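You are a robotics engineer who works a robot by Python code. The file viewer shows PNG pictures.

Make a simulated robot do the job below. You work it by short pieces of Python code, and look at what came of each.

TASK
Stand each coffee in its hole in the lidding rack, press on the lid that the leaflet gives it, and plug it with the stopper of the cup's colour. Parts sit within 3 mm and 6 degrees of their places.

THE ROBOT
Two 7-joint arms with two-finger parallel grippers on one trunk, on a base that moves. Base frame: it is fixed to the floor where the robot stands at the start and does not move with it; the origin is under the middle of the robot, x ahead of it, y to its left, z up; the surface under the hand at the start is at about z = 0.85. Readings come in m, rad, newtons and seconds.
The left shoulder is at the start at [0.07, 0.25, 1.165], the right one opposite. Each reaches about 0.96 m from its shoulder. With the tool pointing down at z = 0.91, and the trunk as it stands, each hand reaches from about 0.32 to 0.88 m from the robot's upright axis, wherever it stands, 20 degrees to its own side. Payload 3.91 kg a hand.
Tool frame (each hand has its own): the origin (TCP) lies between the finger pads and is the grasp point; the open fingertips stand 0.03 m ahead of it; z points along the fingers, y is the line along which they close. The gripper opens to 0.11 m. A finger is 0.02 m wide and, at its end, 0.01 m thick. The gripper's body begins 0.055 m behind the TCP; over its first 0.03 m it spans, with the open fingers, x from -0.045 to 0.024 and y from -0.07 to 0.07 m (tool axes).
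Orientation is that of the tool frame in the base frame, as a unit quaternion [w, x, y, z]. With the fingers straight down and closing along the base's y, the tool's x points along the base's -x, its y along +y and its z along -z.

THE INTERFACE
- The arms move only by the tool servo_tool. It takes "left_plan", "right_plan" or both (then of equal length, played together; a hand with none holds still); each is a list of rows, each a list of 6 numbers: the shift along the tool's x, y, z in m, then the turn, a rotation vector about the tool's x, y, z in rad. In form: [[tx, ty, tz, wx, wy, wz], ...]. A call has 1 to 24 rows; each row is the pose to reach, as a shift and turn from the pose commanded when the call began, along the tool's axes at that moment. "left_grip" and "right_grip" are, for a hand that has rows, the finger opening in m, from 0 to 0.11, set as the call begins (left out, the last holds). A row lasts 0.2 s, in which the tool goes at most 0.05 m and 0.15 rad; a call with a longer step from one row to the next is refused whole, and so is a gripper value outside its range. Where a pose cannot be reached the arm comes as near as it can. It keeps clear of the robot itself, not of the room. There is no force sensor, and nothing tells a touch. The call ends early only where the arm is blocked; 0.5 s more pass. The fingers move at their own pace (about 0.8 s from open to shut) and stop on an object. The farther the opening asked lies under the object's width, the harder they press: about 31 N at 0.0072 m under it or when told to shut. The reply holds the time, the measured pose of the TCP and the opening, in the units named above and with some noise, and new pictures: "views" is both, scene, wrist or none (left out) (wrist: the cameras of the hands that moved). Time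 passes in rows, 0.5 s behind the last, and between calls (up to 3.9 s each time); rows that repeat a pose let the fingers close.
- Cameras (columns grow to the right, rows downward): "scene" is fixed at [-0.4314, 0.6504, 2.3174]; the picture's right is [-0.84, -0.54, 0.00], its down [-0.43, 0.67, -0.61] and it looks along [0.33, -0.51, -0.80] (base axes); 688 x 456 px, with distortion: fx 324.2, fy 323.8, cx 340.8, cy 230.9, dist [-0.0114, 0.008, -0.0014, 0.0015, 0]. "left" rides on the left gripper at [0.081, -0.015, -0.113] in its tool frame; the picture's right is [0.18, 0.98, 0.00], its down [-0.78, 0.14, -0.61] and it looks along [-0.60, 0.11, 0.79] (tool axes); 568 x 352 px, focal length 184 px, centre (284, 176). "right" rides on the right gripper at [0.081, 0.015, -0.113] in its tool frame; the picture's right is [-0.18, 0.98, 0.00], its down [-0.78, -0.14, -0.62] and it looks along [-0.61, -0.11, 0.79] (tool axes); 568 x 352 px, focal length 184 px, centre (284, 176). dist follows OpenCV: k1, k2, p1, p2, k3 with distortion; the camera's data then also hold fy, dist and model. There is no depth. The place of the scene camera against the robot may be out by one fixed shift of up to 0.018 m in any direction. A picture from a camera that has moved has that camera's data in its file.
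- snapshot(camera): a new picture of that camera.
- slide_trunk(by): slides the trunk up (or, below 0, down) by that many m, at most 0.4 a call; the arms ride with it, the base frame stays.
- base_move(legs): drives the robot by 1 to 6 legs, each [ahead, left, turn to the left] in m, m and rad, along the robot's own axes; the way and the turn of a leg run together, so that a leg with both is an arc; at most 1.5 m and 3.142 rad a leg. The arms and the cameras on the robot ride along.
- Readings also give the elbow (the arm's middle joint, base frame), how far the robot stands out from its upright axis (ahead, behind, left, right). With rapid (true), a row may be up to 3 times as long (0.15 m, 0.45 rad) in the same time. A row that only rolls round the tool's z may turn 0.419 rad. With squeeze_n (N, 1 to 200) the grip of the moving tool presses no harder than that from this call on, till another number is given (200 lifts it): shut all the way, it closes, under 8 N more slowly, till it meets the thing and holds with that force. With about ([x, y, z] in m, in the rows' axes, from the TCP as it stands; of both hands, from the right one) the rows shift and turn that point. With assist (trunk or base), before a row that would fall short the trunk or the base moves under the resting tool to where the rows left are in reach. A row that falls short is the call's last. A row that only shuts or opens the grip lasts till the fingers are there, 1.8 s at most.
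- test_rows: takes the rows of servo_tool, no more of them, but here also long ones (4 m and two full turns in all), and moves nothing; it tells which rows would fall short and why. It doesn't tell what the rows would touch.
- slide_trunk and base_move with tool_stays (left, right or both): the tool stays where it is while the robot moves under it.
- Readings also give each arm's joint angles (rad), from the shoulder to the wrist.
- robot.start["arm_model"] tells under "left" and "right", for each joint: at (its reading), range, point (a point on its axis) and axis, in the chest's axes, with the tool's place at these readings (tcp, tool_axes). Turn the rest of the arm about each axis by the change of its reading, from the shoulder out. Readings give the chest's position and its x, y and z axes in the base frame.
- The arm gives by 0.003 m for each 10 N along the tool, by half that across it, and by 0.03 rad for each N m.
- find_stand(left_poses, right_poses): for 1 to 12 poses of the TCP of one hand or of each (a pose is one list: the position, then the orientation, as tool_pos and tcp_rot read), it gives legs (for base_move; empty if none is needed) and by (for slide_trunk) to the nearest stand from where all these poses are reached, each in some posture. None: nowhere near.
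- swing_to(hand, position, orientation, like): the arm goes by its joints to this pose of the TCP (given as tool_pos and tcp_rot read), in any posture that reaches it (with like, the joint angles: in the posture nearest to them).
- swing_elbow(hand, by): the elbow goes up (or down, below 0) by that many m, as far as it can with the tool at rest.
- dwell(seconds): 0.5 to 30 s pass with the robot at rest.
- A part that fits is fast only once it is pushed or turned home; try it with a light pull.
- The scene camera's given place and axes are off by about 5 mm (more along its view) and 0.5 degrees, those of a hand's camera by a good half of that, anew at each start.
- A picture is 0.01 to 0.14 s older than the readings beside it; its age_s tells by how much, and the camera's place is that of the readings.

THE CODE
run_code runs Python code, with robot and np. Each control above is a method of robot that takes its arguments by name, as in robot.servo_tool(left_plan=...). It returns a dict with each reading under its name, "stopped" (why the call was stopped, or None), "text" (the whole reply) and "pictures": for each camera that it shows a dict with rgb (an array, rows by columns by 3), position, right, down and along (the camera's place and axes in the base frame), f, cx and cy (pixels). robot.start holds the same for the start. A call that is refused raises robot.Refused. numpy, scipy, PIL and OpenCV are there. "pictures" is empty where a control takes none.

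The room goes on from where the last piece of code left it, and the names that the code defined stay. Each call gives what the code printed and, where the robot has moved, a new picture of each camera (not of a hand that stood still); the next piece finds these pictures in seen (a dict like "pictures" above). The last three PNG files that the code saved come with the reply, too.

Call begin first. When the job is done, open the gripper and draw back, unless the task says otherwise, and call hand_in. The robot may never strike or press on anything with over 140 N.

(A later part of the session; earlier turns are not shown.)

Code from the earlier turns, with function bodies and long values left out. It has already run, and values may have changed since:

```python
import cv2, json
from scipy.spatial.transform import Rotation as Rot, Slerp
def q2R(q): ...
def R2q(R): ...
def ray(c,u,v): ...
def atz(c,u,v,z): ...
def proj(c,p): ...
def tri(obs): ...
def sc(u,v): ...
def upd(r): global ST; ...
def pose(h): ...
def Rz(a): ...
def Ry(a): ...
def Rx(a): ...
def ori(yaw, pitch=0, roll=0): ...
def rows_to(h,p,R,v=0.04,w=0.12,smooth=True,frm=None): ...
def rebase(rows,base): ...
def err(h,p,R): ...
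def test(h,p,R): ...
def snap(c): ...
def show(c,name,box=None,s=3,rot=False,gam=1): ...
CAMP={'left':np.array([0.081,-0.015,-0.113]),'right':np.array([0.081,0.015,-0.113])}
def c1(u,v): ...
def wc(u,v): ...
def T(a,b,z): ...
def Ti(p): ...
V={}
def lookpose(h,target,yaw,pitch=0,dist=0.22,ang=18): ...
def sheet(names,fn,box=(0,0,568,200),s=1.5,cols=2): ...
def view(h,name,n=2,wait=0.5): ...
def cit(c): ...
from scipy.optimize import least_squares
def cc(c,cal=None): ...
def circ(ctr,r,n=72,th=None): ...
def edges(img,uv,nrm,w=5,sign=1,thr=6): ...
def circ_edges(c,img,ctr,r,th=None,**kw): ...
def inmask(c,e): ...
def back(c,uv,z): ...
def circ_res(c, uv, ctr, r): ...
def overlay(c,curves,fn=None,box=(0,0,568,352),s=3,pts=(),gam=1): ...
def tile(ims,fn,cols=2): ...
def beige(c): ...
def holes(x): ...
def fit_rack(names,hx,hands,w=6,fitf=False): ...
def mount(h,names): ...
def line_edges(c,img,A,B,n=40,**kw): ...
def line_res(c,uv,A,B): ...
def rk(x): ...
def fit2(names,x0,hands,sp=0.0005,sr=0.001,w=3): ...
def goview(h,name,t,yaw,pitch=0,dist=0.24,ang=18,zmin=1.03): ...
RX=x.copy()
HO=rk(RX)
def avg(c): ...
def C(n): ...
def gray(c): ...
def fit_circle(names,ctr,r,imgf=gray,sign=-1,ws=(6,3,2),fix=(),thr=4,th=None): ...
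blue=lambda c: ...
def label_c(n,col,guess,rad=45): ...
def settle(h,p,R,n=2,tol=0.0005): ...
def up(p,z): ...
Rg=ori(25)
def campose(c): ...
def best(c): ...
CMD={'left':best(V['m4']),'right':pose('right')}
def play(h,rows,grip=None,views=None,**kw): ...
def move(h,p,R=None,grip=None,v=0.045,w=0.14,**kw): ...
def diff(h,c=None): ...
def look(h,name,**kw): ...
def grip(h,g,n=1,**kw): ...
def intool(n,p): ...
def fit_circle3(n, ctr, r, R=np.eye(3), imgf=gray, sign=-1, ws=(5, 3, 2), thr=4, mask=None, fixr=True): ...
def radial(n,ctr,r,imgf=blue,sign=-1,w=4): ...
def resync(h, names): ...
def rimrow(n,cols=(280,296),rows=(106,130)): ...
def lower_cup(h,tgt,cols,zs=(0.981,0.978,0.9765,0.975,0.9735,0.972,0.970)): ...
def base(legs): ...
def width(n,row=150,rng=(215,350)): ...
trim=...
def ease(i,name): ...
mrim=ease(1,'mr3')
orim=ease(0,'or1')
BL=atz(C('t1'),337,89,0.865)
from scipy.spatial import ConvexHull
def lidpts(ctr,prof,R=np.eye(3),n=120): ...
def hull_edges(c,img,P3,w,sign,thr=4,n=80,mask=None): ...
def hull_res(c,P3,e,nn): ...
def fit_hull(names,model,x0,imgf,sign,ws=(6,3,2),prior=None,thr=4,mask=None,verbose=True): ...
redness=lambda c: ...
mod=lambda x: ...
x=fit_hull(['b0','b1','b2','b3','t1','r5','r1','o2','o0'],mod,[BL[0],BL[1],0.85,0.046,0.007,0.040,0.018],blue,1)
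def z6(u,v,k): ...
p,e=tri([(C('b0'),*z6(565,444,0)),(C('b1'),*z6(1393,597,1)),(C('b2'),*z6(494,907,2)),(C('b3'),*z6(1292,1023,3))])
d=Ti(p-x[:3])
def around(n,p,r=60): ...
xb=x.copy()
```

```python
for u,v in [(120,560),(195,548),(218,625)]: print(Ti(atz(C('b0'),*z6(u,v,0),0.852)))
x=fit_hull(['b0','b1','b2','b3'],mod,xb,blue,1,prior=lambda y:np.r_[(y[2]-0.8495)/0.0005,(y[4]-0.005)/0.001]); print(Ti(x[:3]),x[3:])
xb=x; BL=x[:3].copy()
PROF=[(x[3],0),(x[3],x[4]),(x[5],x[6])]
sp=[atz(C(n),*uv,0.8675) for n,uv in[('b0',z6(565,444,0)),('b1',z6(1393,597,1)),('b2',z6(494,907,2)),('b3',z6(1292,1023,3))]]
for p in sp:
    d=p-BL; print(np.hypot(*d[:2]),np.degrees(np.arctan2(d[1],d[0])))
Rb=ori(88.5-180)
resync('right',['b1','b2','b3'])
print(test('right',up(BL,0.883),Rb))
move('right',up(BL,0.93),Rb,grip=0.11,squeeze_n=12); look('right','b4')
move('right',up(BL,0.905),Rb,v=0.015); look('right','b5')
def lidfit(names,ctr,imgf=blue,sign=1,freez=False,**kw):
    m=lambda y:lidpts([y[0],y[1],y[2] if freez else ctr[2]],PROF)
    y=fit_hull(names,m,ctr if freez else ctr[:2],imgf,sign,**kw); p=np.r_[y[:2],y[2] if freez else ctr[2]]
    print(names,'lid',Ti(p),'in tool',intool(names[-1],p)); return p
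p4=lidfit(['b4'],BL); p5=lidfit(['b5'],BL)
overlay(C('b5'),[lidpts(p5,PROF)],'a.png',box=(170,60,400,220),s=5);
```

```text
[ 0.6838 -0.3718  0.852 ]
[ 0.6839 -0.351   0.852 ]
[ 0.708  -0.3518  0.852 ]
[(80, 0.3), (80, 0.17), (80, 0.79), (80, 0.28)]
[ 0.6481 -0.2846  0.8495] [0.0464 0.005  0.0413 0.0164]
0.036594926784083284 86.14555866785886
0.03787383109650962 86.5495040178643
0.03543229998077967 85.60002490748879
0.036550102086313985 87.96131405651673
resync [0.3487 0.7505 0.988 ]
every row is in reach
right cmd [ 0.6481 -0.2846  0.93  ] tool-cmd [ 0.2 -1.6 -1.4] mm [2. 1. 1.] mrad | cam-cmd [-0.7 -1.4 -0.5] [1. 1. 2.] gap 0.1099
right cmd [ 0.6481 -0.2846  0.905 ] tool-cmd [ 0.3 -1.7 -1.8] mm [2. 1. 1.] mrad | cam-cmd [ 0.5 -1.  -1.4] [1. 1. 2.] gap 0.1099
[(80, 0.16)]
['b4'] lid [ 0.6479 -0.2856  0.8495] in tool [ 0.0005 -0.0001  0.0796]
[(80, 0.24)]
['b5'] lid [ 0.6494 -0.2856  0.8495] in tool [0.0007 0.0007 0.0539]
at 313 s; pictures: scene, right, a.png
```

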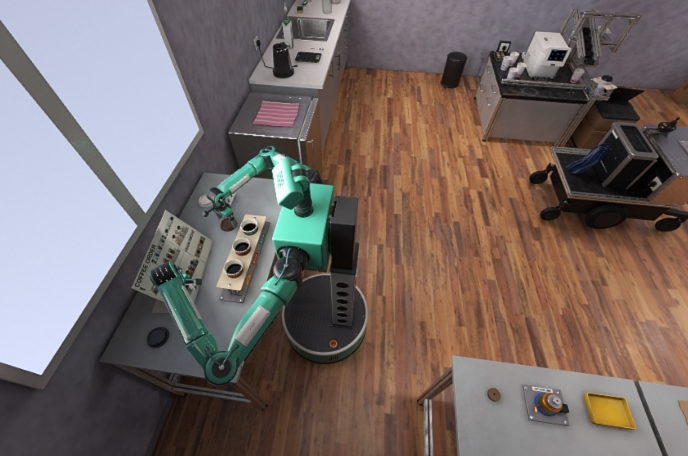

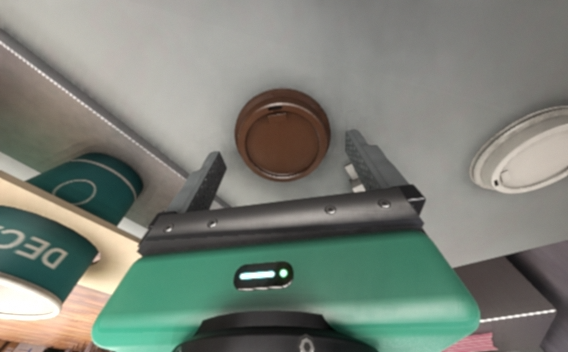

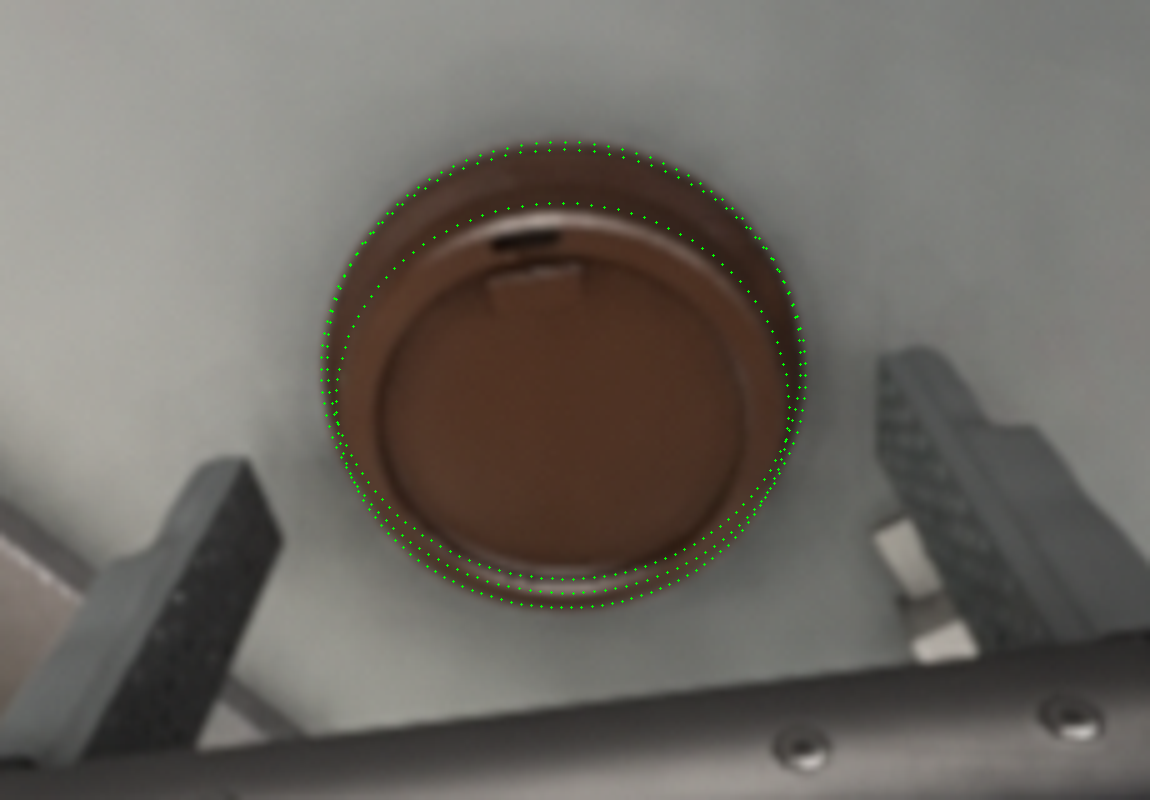

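```python
tg=BL+T(0.0005,0.0003,0)
move('right',up(tg,0.8845),Rb,v=0.008,grip=0.104); c=look('right','b6'); print(best(c)[0][2])
dz=best(c)[0][2]-0.8818
if abs(dz)>0.0008: move('right',up(tg,0.8845-dz),Rb,v=0.008); c=look('right','b6'); print(best(c)[0][2])
grip('right',0.08,5,squeeze_n=8); look('right','b7',wait=1.0)
move('right',up(tg,0.92),Rb,v=0.01); look('right','b8')
def lidin(n,imgf=blue,sign=1,z0=0.0325,freez=True,**kw):
    tp,tR=best(V[n]); p=lidfit([n],tp+tR@[0,0,z0],imgf,sign,freez=freez,**kw); return intool(n,p)
for n in('b6','b7','b8'): lidin(n)
tile([overlay(C(n),[],box=(200,80,360,215),s=4,gam=.8) for n in['b6','b7','b8']],'a.png',3)
```

```text
right cmd [ 0.6486 -0.2843  0.8845] tool-cmd [-1.1 -1.2 -1.1] mm [-1. -4.  4.] mrad | cam-cmd [-1.1 -0.  -0.9] [-1. -4.  3.] gap 0.1037
0.8834824166426843
right cmd [ 0.6486 -0.2843  0.8828] tool-cmd [-1.2 -1.1 -1.6] mm [-1. -4.  4.] mrad | cam-cmd [-0.5 -0.9 -1.7] [-1. -3.  3.] gap 0.1037
0.8811700981276642
right cmd [ 0.6486 -0.2843  0.8828] tool-cmd [-1.2 -1.3 -1.1] mm [-4. -1.  1.] mrad | cam-cmd [ 0.1 -1.9 -1.2] [-3. -1.  3.] gap 0.0939
right cmd [ 0.6486 -0.2843  0.92  ] tool-cmd [ 0.1 -0.3 -1.4] mm [-2. -1.  1.] mrad | cam-cmd [-1.3  0.1 -0.6] [-2. -0.  3.] gap 0.0939
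[(70, 0.27)]
['b6'] lid [ 0.649  -0.2851  0.8492] in tool [0.0007 0.0009 0.032 ]
[(69, 0.24)]
['b7'] lid [ 0.6489 -0.2857  0.8497] in tool [0.0006 0.0006 0.0319]
[(69, 0.34)]
['b8'] lid [ 0.6485 -0.2845  0.8864] in tool [0.0002 0.0004 0.0326]
at 321 s; pictures: scene, right, a.png
```

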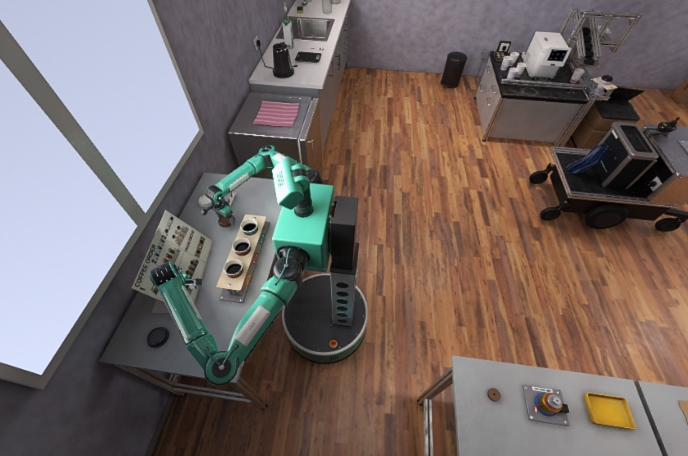

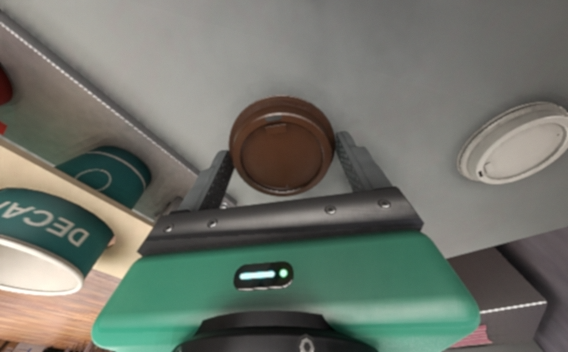

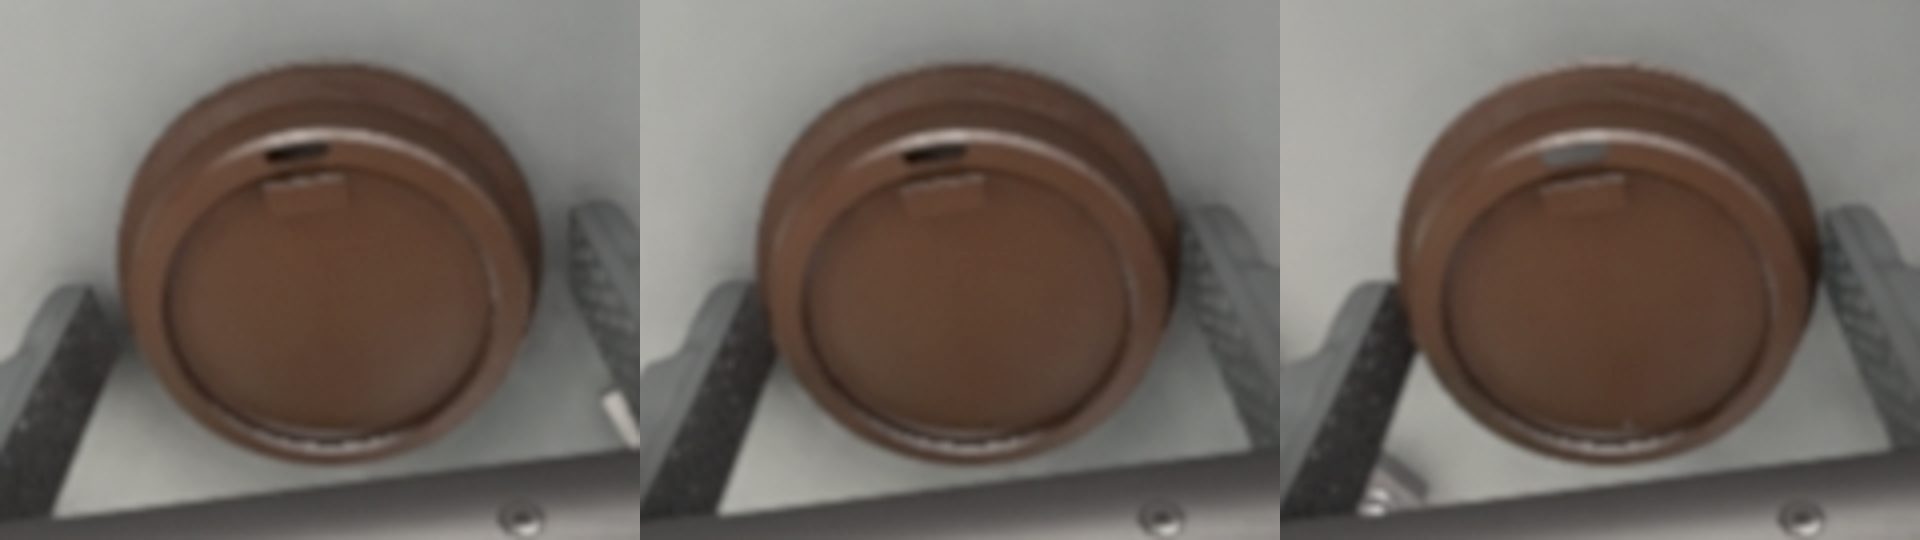

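```python
def sipang(n,uv,lid_t):
    c=C(n); tp,tR=best(V[n]); o,d=ray(c,*uv); o=tR.T@(o-tp); d=tR.T@d
    z=lid_t[2]-0.0175; p=o+d*(z-o[2])/d[2]-lid_t
    print('slot r',np.hypot(*p[:2]),'angle in tool',np.degrees(np.arctan2(p[1],p[0]))); return np.degrees(np.arctan2(p[1],p[0]))
LT=np.array([0.0005,0.0003,0.032])
an=sipang('b7',((935-640)/4+199.5,153/4+79.5),LT)
RY=np.degrees(RX[3])
Rp=ori(RY+an)   # tool z points down, so a positive angle in the tool is clockwise from above
print(np.degrees(np.arctan2(*(Rp@[np.cos(np.radians(an)),np.sin(np.radians(an)),0])[[1,0]]))+180,RY)
move('right',up(tg,1.06),Rb)
print(test('right',up(trim,1.06),Rp))
move('right',up(trim,1.07)-Rp@[LT[0],LT[1],0],Rp); look('right','b9'); lidin('b9')
overlay(C('b9'),[circ(trim,0.044),circ(mrim,0.044)],'a.png',box=(170,40,480,210),s=4,gam=.8);
```

```text
slot r 0.036509945958891024 angle in tool 1.7384815641336337
24.441200618284995 24.441200618285002
every row is in reach
right cmd [ 0.4771 -0.2079  1.07  ] tool-cmd [-0.2 -2.   0.4] mm [-1.  4. -3.] mrad | cam-cmd [ 0.8 -1.3 -0.4] [-0.  4. -3.] gap 0.0939
[(53, 0.37)]
['b9'] lid [ 0.4766 -0.209   1.0381] in tool [0.0007 0.0006 0.0319]
at 328 s; pictures: scene, right, a.png
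```

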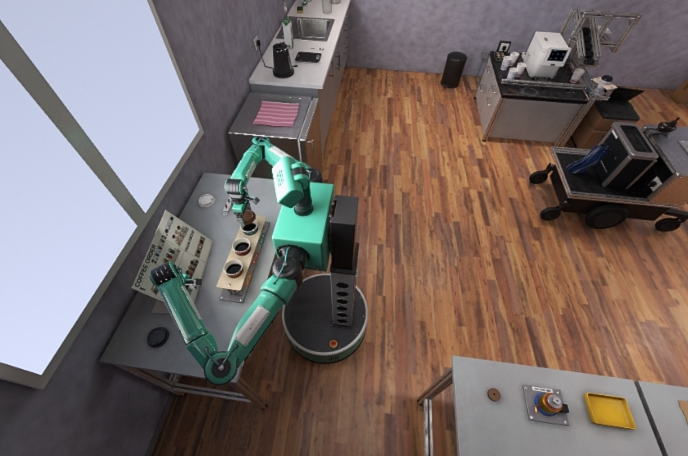

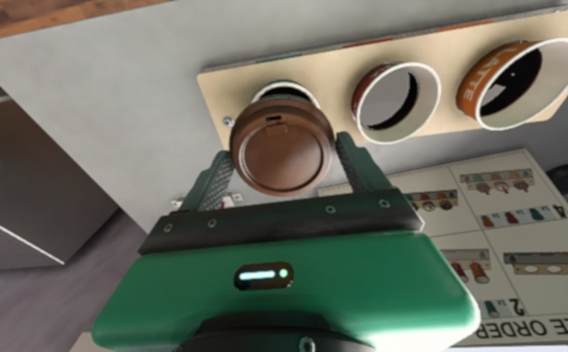

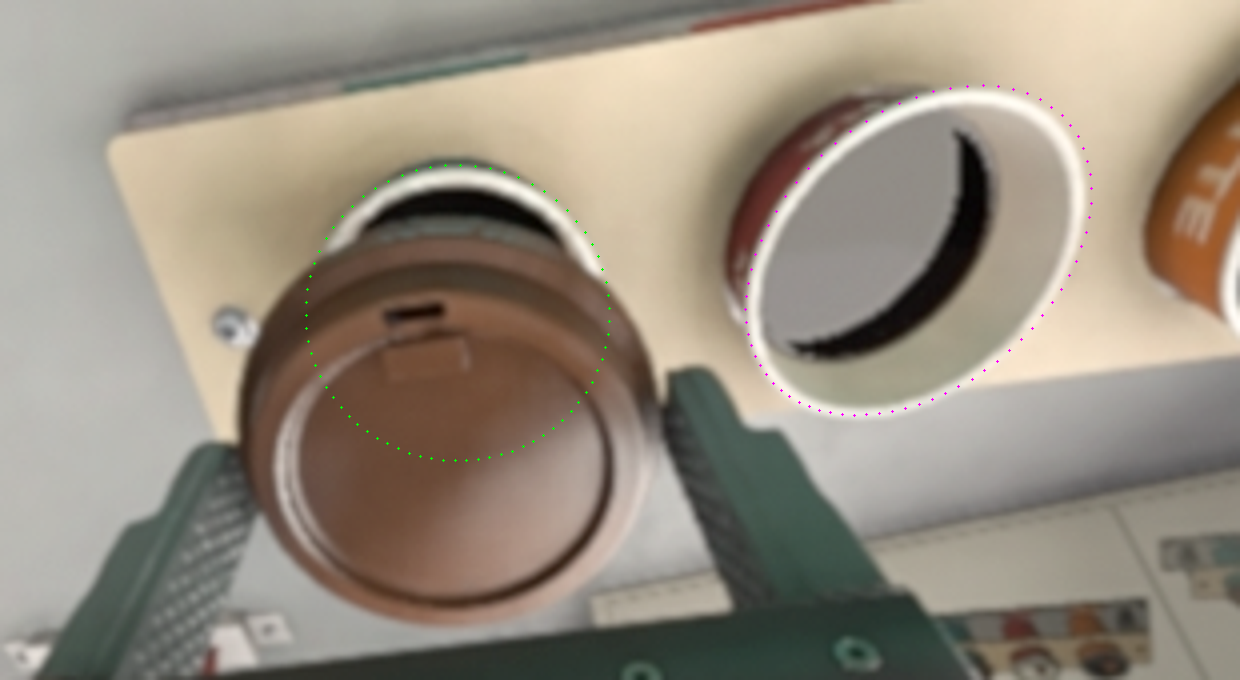

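```python
def trim_to(h,point_t,target,R,n=3,tol=0.0007,name='t',gain=0.8,usez=True):
    # bring the tool point point_t to target, judged by the measured pose
    for i in range(n+1):
        c=look(h,name); tp,tR=best(c); e=tp+tR@point_t-target
        if not usez: e[2]=0
        print('   off mm',(Ti(e)*1000).round(1))
        if np.linalg.norm(e[:2])<tol and abs(e[2])<0.002 or i==n: break
        move(h,CMD[h][0]-gain*e,CMD[h][1],v=0.004)
    return e
Rp2=Rot.from_rotvec(-T(-0.0005,0.004,-0.003)).as_matrix()@Rp
move('right',up(trim,0.982)-Rp@LT+T(0,0.001,0),Rp2,v=0.015)
trim_to('right',LT,up(trim,0.982),Rp,name='b10')
overlay(C('b10'),[circ(trim,0.044),circ(mrim,0.044)],'a.png',box=(170,40,520,220),s=4,gam=.8);
```

```text
right cmd [ 0.4771 -0.2069  1.014 ] tool-cmd [ 0.3 -1.5 -0.5] mm [ 1.  2. -6.] mrad | cam-cmd [ 1.6 -1.6 -0.2] [-1.  0. -5.] gap 0.0939
   off mm [ 1.  -0.5 -0.4]
right cmd [ 0.4763 -0.2064  1.0143] tool-cmd [-0.6 -1.4 -1. ] mm [-1.  2. -6.] mrad | cam-cmd [-0.3 -2.5  0.6] [-1.  0. -5.] gap 0.0939
   off mm [-1.1 -0.5  0.1]
right cmd [ 0.4772 -0.206   1.0142] tool-cmd [-0.8 -1.1 -2. ] mm [-1.  2. -6.] mrad | cam-cmd [-0.9 -2.5  0.3] [-1.  0. -5.] gap 0.0939
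   off mm [-0.7  0.  -0.6]
at 332 s; pictures: scene, right, a.png
```

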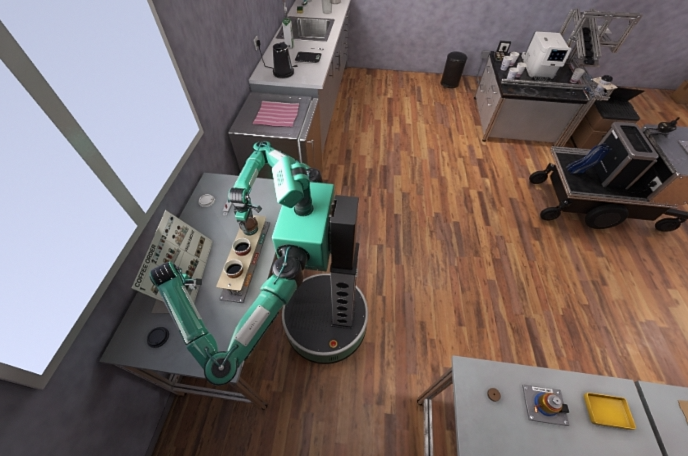

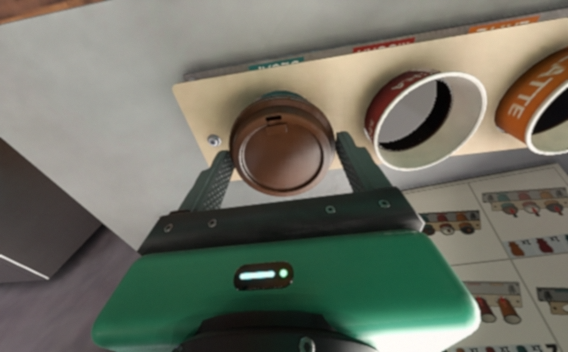

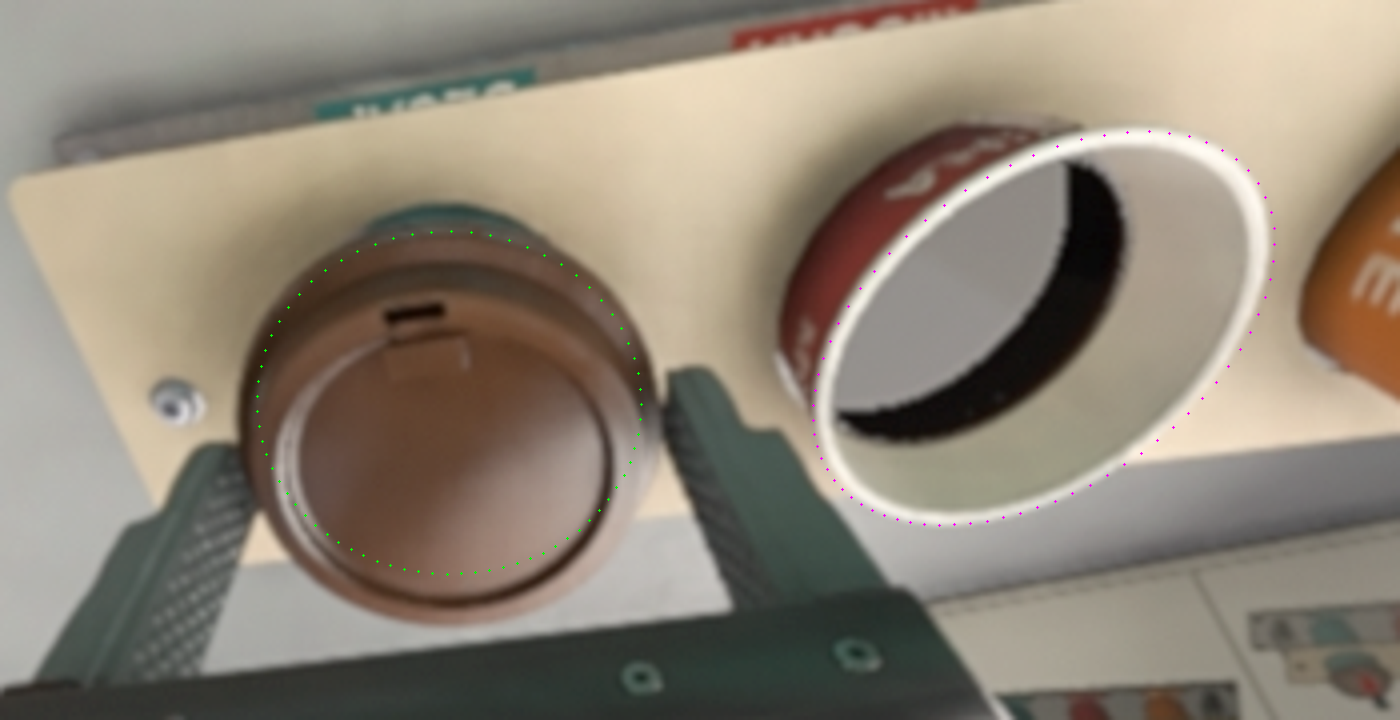

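```python
def shift(n0,n1,box):
    a=gray(V[n0]).astype(np.float32); b=gray(V[n1]).astype(np.float32); x0,y0,x1,y1=box; m=8
    s=cv2.matchTemplate(b[y0-m:y1+m,x0-m:x1+m],a[y0:y1,x0:x1],cv2.TM_CCOEFF_NORMED); i,j=np.unravel_index(s.argmax(),s.shape)
    f=lambda l,c,r:0.5*(l-r)/(l-2*c+r)
    di=f(*s[i-1:i+2,j]) if 0<i<2*m else 0; dj=f(*s[i,j-1:j+2]) if 0<j<2*m else 0
    return np.array([j-m+dj,i-m+di,s.max()])
def step(h,dz,v=0.004): return move(h,CMD[h][0]+[0,0,dz],CMD[h][1],v=v)
for i,dz in enumerate([-0.004,-0.002,-0.002,-0.002,-0.002,-0.002]):
    step('right',dz); c=look('right','t'); tp,tR=best(c); s=shift('b10','t',(258,108,296,138))
    print('   lid bottom',Ti(tp+tR@LT),'shift',s.round(2))
    if abs(s[1])>0.7 or tp[2]-CMD['right'][0][2]>0.003: break
show(V['t'],'a.png',(190,70,380,215),5,gam=.8)
```

```text
right cmd [ 0.4772 -0.206   1.0102] tool-cmd [-0.2 -2.3 -1.2] mm [-1.  2. -6.] mrad | cam-cmd [ 0.5 -1.4 -0.9] [-2.  1. -7.] gap 0.0939
   lid bottom [ 0.4769 -0.2076  0.9771] shift [-0.02  0.07  0.98]
right cmd [ 0.4772 -0.206   1.0082] tool-cmd [-0.1 -2.7 -3.1] mm [-1.  2. -6.] mrad | cam-cmd [ 1.7 -2.4 -2.6] [-1.  2. -6.] gap 0.0939
   lid bottom [ 0.4776 -0.2083  0.9734] shift [-0.03  0.08  0.98]
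right cmd [ 0.4772 -0.206   1.0062] tool-cmd [-1.5 -1.7 -1.9] mm [-3.  2. -6.] mrad | cam-cmd [ 1.1 -1.6 -0.9] [-1.  3. -6.] gap 0.0939
   lid bottom [ 0.4765 -0.2074  0.9728] shift [-0. -0.  1.]
right cmd [ 0.4772 -0.206   1.0042] tool-cmd [-0.2 -1.7 -1. ] mm [-1.  2. -6.] mrad | cam-cmd [ 0.1 -2.  -0.3] [-1. -1. -5.] gap 0.0939
   lid bottom [ 0.4768 -0.2076  0.9716] shift [-0.01 -0.01  1.  ]
right cmd [ 0.4772 -0.206   1.0022] tool-cmd [-0.6 -2.9 -0.4] mm [-1.  2. -6.] mrad | cam-cmd [ 0.7 -0.5  0.6] [ 0. -0. -5.] gap 0.0939
   lid bottom [ 0.4768 -0.2074  0.9703] shift [0.02 0.14 0.99]
right cmd [ 0.4772 -0.206   1.0002] tool-cmd [ 1.6 -1.7  1.5] mm [ -4.  -1. -10.] mrad | cam-cmd [ 1.3 -1.1  1.6] [-4. -3. -6.] gap 0.0936
   lid bottom [ 0.4784 -0.2072  0.9698] shift [0.18 0.46 0.93]
at 339 s; pictures: scene, right, a.png
```

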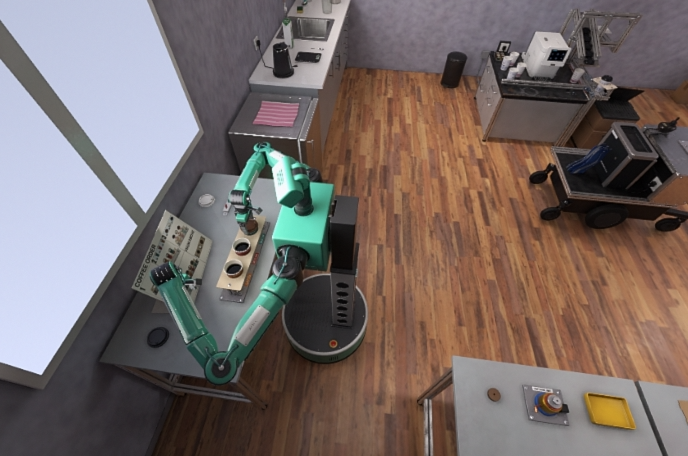

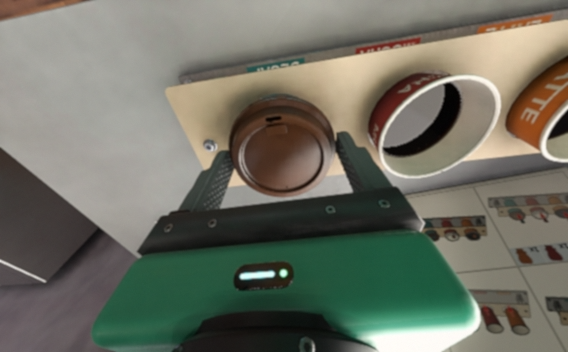

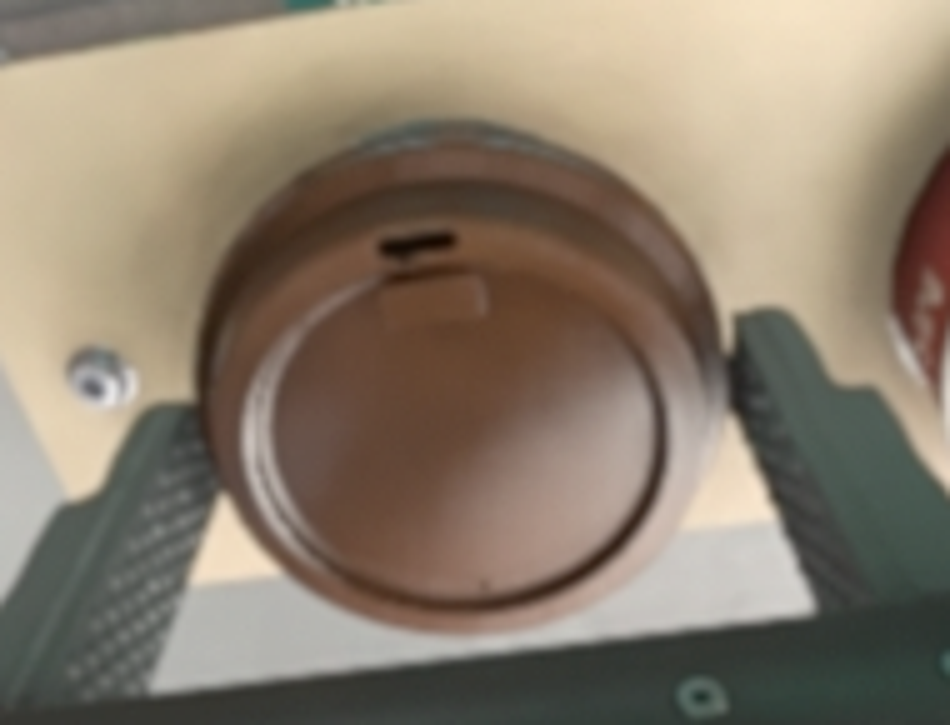

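```python
grip('right',0.108,3,squeeze_n=12); look('right','b11')
move('right',up(CMD['right'][0],1.05),v=0.015); look('right','b12')
pb=lidfit(['b11','b12'],up(trim,0.971),freez=True)
def sideview(h,name,ctr,yaw,pitch=50,dist=0.2,ang=14):
    p,R=lookpose(h,ctr,yaw,pitch,dist,ang); s=test(h,p,R); print(Ti(p),s)
    if 'every' in s: move(h,p,R); return look(h,name)
for yaw in (25,60,85):
    p,R=lookpose('right',up(trim,0.965),yaw,55,0.21,14); print(yaw,Ti(p),Ti(p+R@CAMP['right']),test('right',p,R))
overlay(C('b12'),[lidpts(pb,PROF)],'a.png',box=(190,50,380,195),s=5,gam=.8);
```

```text
right cmd [ 0.4772 -0.206   1.0002] tool-cmd [-0.9 -0.6 -1.1] mm [-3.  0.  2.] mrad | cam-cmd [ 0.8 -0.9  0.3] [-3.  1.  2.] gap 0.1078
right cmd [ 0.4772 -0.206   1.05  ] tool-cmd [ 0.7 -2.4 -0.5] mm [-2.  4.  2.] mrad | cam-cmd [ 1.7 -2.7 -0.2] [-3.  0.  2.] gap 0.1078
[(69, 1.15), (78, 0.25)]
['b11', 'b12'] lid [ 0.4774 -0.2072  0.9703] in tool [0.0011 0.0015 0.0794]
25 [ 0.4196 -0.2226  1.0418] [ 0.2805 -0.2076  1.0403] right hand would fall short: row 2, 3, 4 (row 2: joint 4 at its end (1 is at the shoulder); short by 0.011 m and 0.157 rad; the last pose is in reach with the trunk moved by 0.2 m; with assist the robot looks for a place from which the rows are in reach)
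60 [ 0.4385 -0.2526  1.0418] [ 0.316  -0.32    1.0403] right hand would fall short: row 2, 3, 4 (row 2: joint 4 at its end (1 is at the shoulder); short by 0.011 m and 0.209 rad; the last pose is in reach with the trunk moved by 0.2 m; with assist the robot looks for a place from which the rows are in reach)
85 [ 0.4611 -0.2645  1.0418] [ 0.3786 -0.3774  1.0403] right hand would fall short: row 3, 4, 5 (row 3: joint 4 at its end (1 is at the shoulder); short by 0.015 m and 0.297 rad; the last pose is in reach with the trunk moved by 0.1 m; with assist the robot looks for a place from which the rows are in reach)
at 342 s; pictures: scene, right, a.png
```

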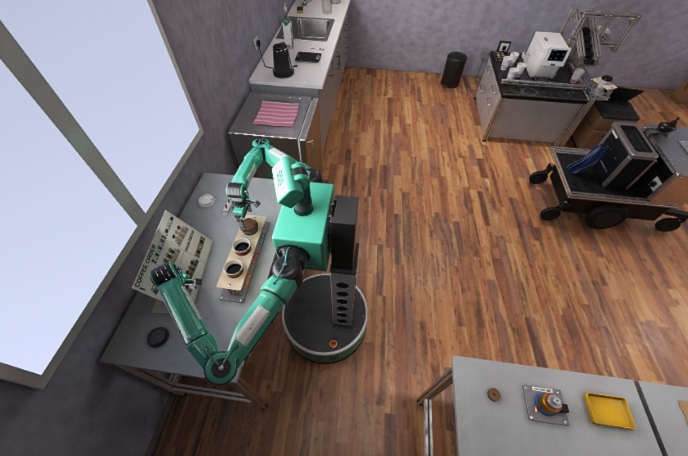

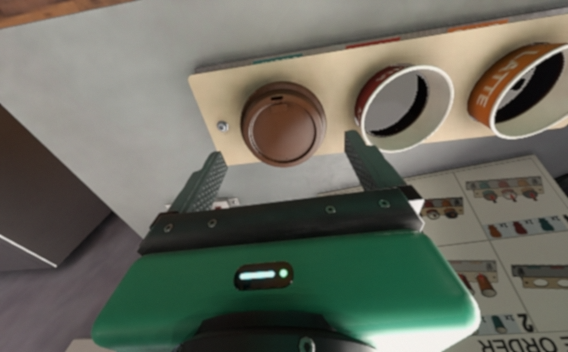

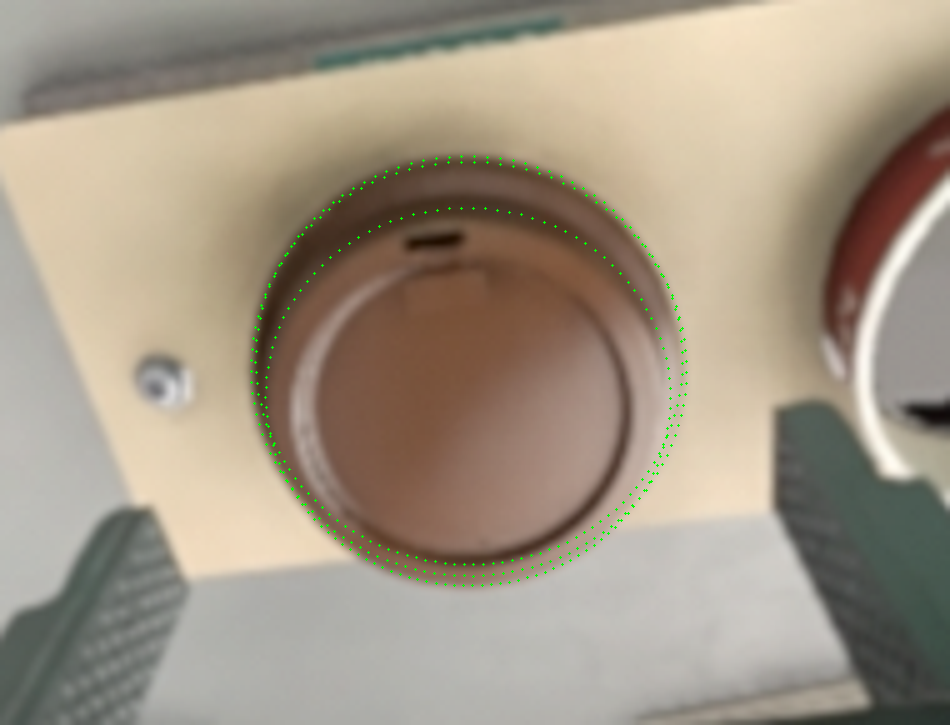

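```python
Rq=ori(RY)
def press(h,ctr,R,ztop,steps,tag):
    move(h,up(ctr,ztop+0.045),R,grip=0.064,squeeze_n=30); upd(robot.dwell(seconds=0.5))
    move(h,up(ctr,ztop+0.035),R,v=0.008)
    trim_to(h,np.array([0,0,0.03]),up(ctr,ztop+0.005),R,n=1,tol=0.001,name=tag+'0')
    for i,dz in enumerate(steps):
        r=step(h,dz); c=view(h,tag+str(i+1)); c['cmd']=CMD[h]; tp,tR=best(c)
        print('cmd tip %.4f  actual tip %.4f  lag %.1f mm'%(CMD[h][0][2]-0.03,tp[2]-0.03,(tp[2]-CMD[h][0][2])*1000),(Ti(tp-ctr)[:2]*1000).round(1),c['gap'],'lid',shift(tag+'0',tag+str(i+1),(258,108,296,138)).round(2))
        if r.get('stopped'): break
press('right',pb+T(-0.0005,0.0015,0),Rq,0.9875,[-0.004,-0.002,-0.002,-0.002,-0.002,-0.002],'pb')
tile([overlay(C(n),[],box=(160,60,400,215),s=3.5,gam=.8) for n in['pb1','pb6']],'a.png',2)
```

```text
right cmd [ 0.4769 -0.2057  1.0225] tool-cmd [-0.8 -3.2 -1.6] mm [ 0.  0. -2.] mrad | cam-cmd [ 0.4 -3.6 -0.4] [-1. -2. -2.] gap 0.0644
   off mm [-0.2 -3.4 -1. ]
right cmd [ 0.477  -0.203   1.0233] tool-cmd [-0.8 -3.1 -0.5] mm [ 0.  0. -2.] mrad | cam-cmd [-0.5 -2.9 -0.5] [-0. -2. -2.] gap 0.0644
   off mm [-0.5 -0.3  0.3]
cmd tip 0.9893  actual tip 0.9901  lag 0.8 mm [-0.7  1.8] 0.0644 lid [-0.79  0.71  0.92]
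cmd tip 0.9873  actual tip 0.9904  lag 3.1 mm [0.3 2. ] 0.0644 lid [-0.81  0.69  0.92]
cmd tip 0.9853  actual tip 0.9904  lag 5.0 mm [0.1 2. ] 0.0644 lid [-0.77  0.74  0.92]
cmd tip 0.9833  actual tip 0.9898  lag 6.5 mm [0.2 1.4] 0.0644 lid [-0.79  0.73  0.92]
cmd tip 0.9813  actual tip 0.9898  lag 8.5 mm [0.3 1.5] 0.0644 lid [-0.79  0.79  0.92]
cmd tip 0.9793  actual tip 0.9897  lag 10.4 mm [0.2 1.5] 0.0644 lid [-0.72  0.91  0.9 ]
at 352 s; pictures: scene, right, a.png
```

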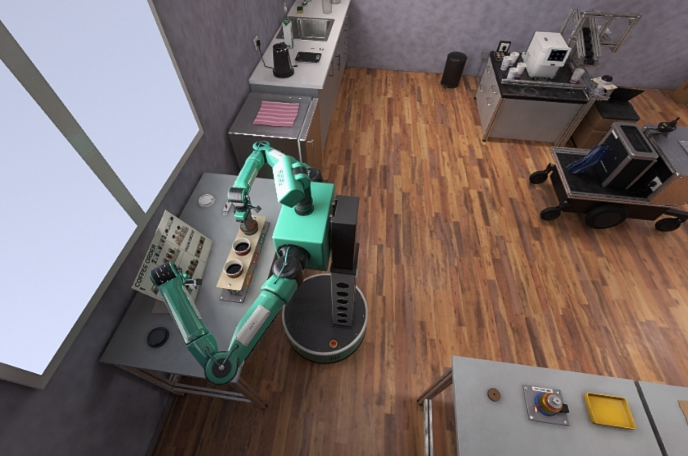

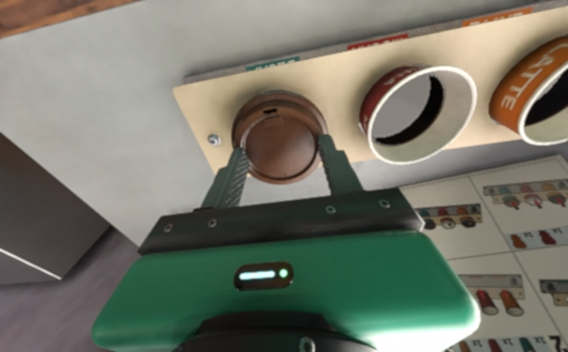

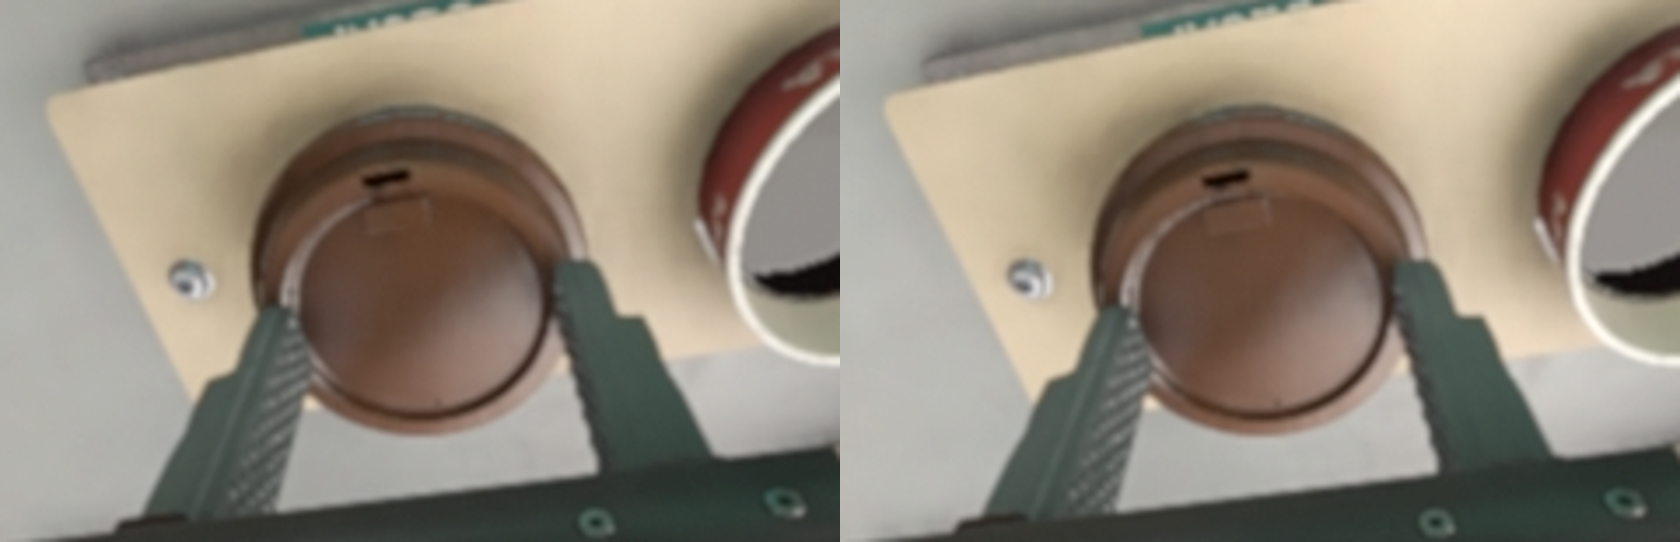

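```python
move('right',up(CMD['right'][0],1.03),v=0.008); look('right','pb7')
def pulltest(h,ctr,R,tag,zb=0.9705,lift=0.007,sq=14):
    move(h,up(CMD[h][0],1.03),R,grip=0.106,squeeze_n=30); upd(robot.dwell(seconds=0.5))
    trim_to(h,np.zeros(3),up(ctr,1.03),R,n=1,tol=0.001,name='t')
    move(h,up(CMD[h][0],zb+0.030),R,v=0.012); look(h,tag+'0')
    grip(h,0.08,5,squeeze_n=sq); look(h,tag+'1')
    step(h,lift,v=0.003); look(h,tag+'2')
pulltest('right',pb,Rq,'qb')
print('lid',shift('qb1','qb2',(258,108,296,138)))
tile([overlay(C(n),[],box=(200,60,370,200),s=5,gam=.8) for n in['qb1','qb2']],'a.png',2)
```

```text
right cmd [ 0.477 -0.203  1.03 ] tool-cmd [-1.  -0.5 -0.9] mm [ 0.  0. -4.] mrad | cam-cmd [-0.6 -1.7 -0.3] [ 1. -2. -2.] gap 0.0644
right cmd [ 0.477 -0.203  1.03 ] tool-cmd [-0.6 -2.  -0.9] mm [-2.  2. -4.] mrad | cam-cmd [-0.1 -1.8 -0.9] [-0.  0. -1.] gap 0.1055
   off mm [-0.7  2.3 -0.9]
right cmd [ 0.4776 -0.2048  1.0307] tool-cmd [-1.1 -0.2 -0.1] mm [-2.  2. -4.] mrad | cam-cmd [ 0.4 -0.1 -0.5] [-1. -2. -2.] gap 0.1055
   off mm [-0.1  2.2  0.4]
right cmd [ 0.4776 -0.2048  1.0005] tool-cmd [-0.1 -0.9  0.4] mm [-2.  2. -4.] mrad | cam-cmd [ 0.2 -0.9 -0.6] [ 0. -0. -1.] gap 0.1055
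right cmd [ 0.4776 -0.2048  1.0005] tool-cmd [ 0.5 -1.3 -0.5] mm [-3. -3. -4.] mrad | cam-cmd [ 0.7 -2.6 -0.5] [-1. -4. -1.] gap 0.0934
right cmd [ 0.4776 -0.2048  1.0075] tool-cmd [-0.  -1.6 -3.3] mm [-2. -2. -4.] mrad | cam-cmd [ 0.3 -2.6 -2.3] [-1. -1. -1.] gap 0.0934
lid [0.0266 0.0428 0.9892]
at 362 s; pictures: scene, right, a.png
```

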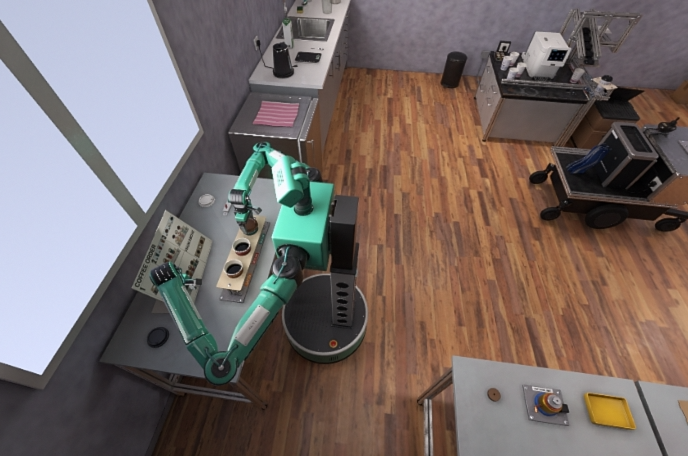

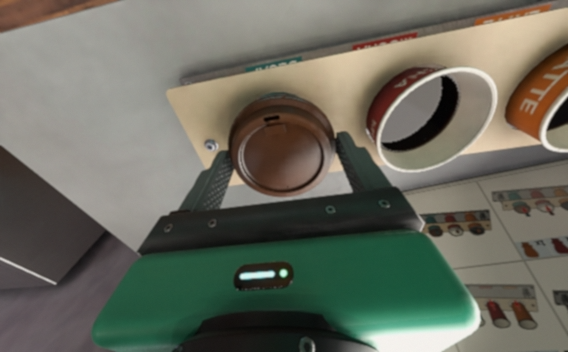

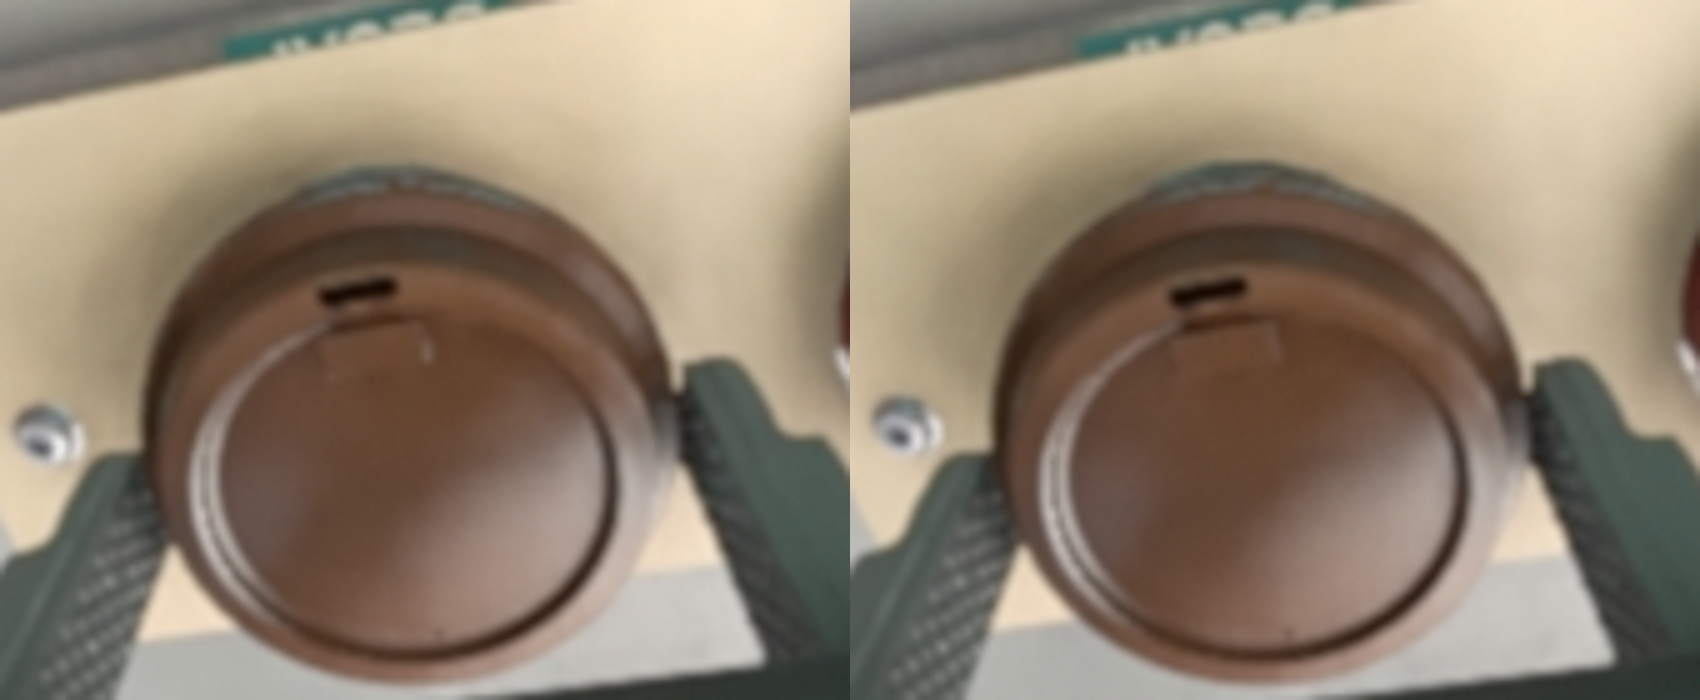

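```python
for yaw,pi,d in[(-40,40,0.33),(-35,50,0.33),(-45,45,0.36)]:
    p,R=lookpose('left',up(trim,0.95),yaw,pi,d,20); print(Ti(p),Ti(p+R@CAMP['left']),test('left',p,R))
```

```text
[ 0.4263 -0.0643  1.0805] [0.3558 0.0514 1.115 ] left hand would fall short: row 4, 5 (row 4: joint 4 at its end (1 is at the shoulder); short by 0.063 m and 0.209 rad; the last pose is in reach with the trunk moved by -0.1 m; with assist the robot looks for a place from which the rows are in reach)
[ 0.4039 -0.0516  1.0523] [0.3216 0.061  1.0629] left hand would fall short: row 3, 4, 5 (row 3: joint 4 at its end (1 is at the shoulder); short by 0.05 m and 0.175 rad; the last pose is in reach with the trunk moved by 0.2 m; with assist the robot looks for a place from which the rows are in reach)
[ 0.426  -0.0248  1.0795] [0.365  0.099  1.1021] left hand would fall short: row 4, 5 (row 4: joint 4 at its end (1 is at the shoulder); short by 0.067 m and 0.262 rad; the last pose is in reach with the trunk moved by -0.15 m; with assist the robot looks for a place from which the rows are in reach)
at 362 s; pictures: scene
```

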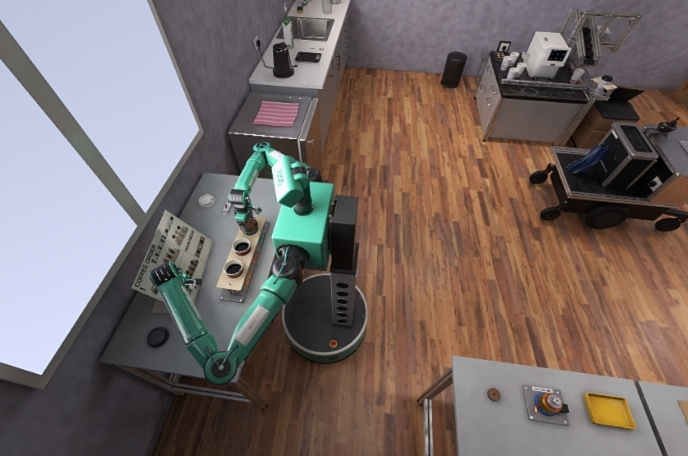

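```python
p=T(0.38,0.03,1.04);R=ori(-10,5)
print(test('left',p,R))
move('left',T(0.40,0.2,1.1),ori(10)); move('left',p,R); look('left','w0',n=4)
step('right',-0.007,v=0.003); look('right','qb3'); view('left','w1',n=4)
bx=around('w0',up(trim,0.95),50); print(bx)
tile([overlay(C(n),[],box=bx,s=8,gam=.7) for n in['w0','w1']],'a.png',2)
```

```text
left hand would fall short: row 3, 4 (row 3: joint 4 at its end (1 is at the shoulder); short by 0.011 m and 0.017 rad; the last pose is in reach with the trunk moved by -0.1 m; with assist the robot looks for a place from which the rows are in reach)
left cmd [0.38 0.03 1.04] tool-cmd [ 32.7 169.9  65.1] mm [ 35.  85. 358.] mrad | cam-cmd [ 33.9 170.8  64.1] [ 35.  85. 357.] gap 0.106
right cmd [ 0.4776 -0.2048  1.0005] tool-cmd [ 0.2 -1.7 -0.5] mm [-4. -1. -4.] mrad | cam-cmd [-0.2 -1.3  0.3] [-3. -2. -1.] gap 0.0934
(5, 111, 105, 211)
at 367 s; pictures: scene, right, left, a.png
```

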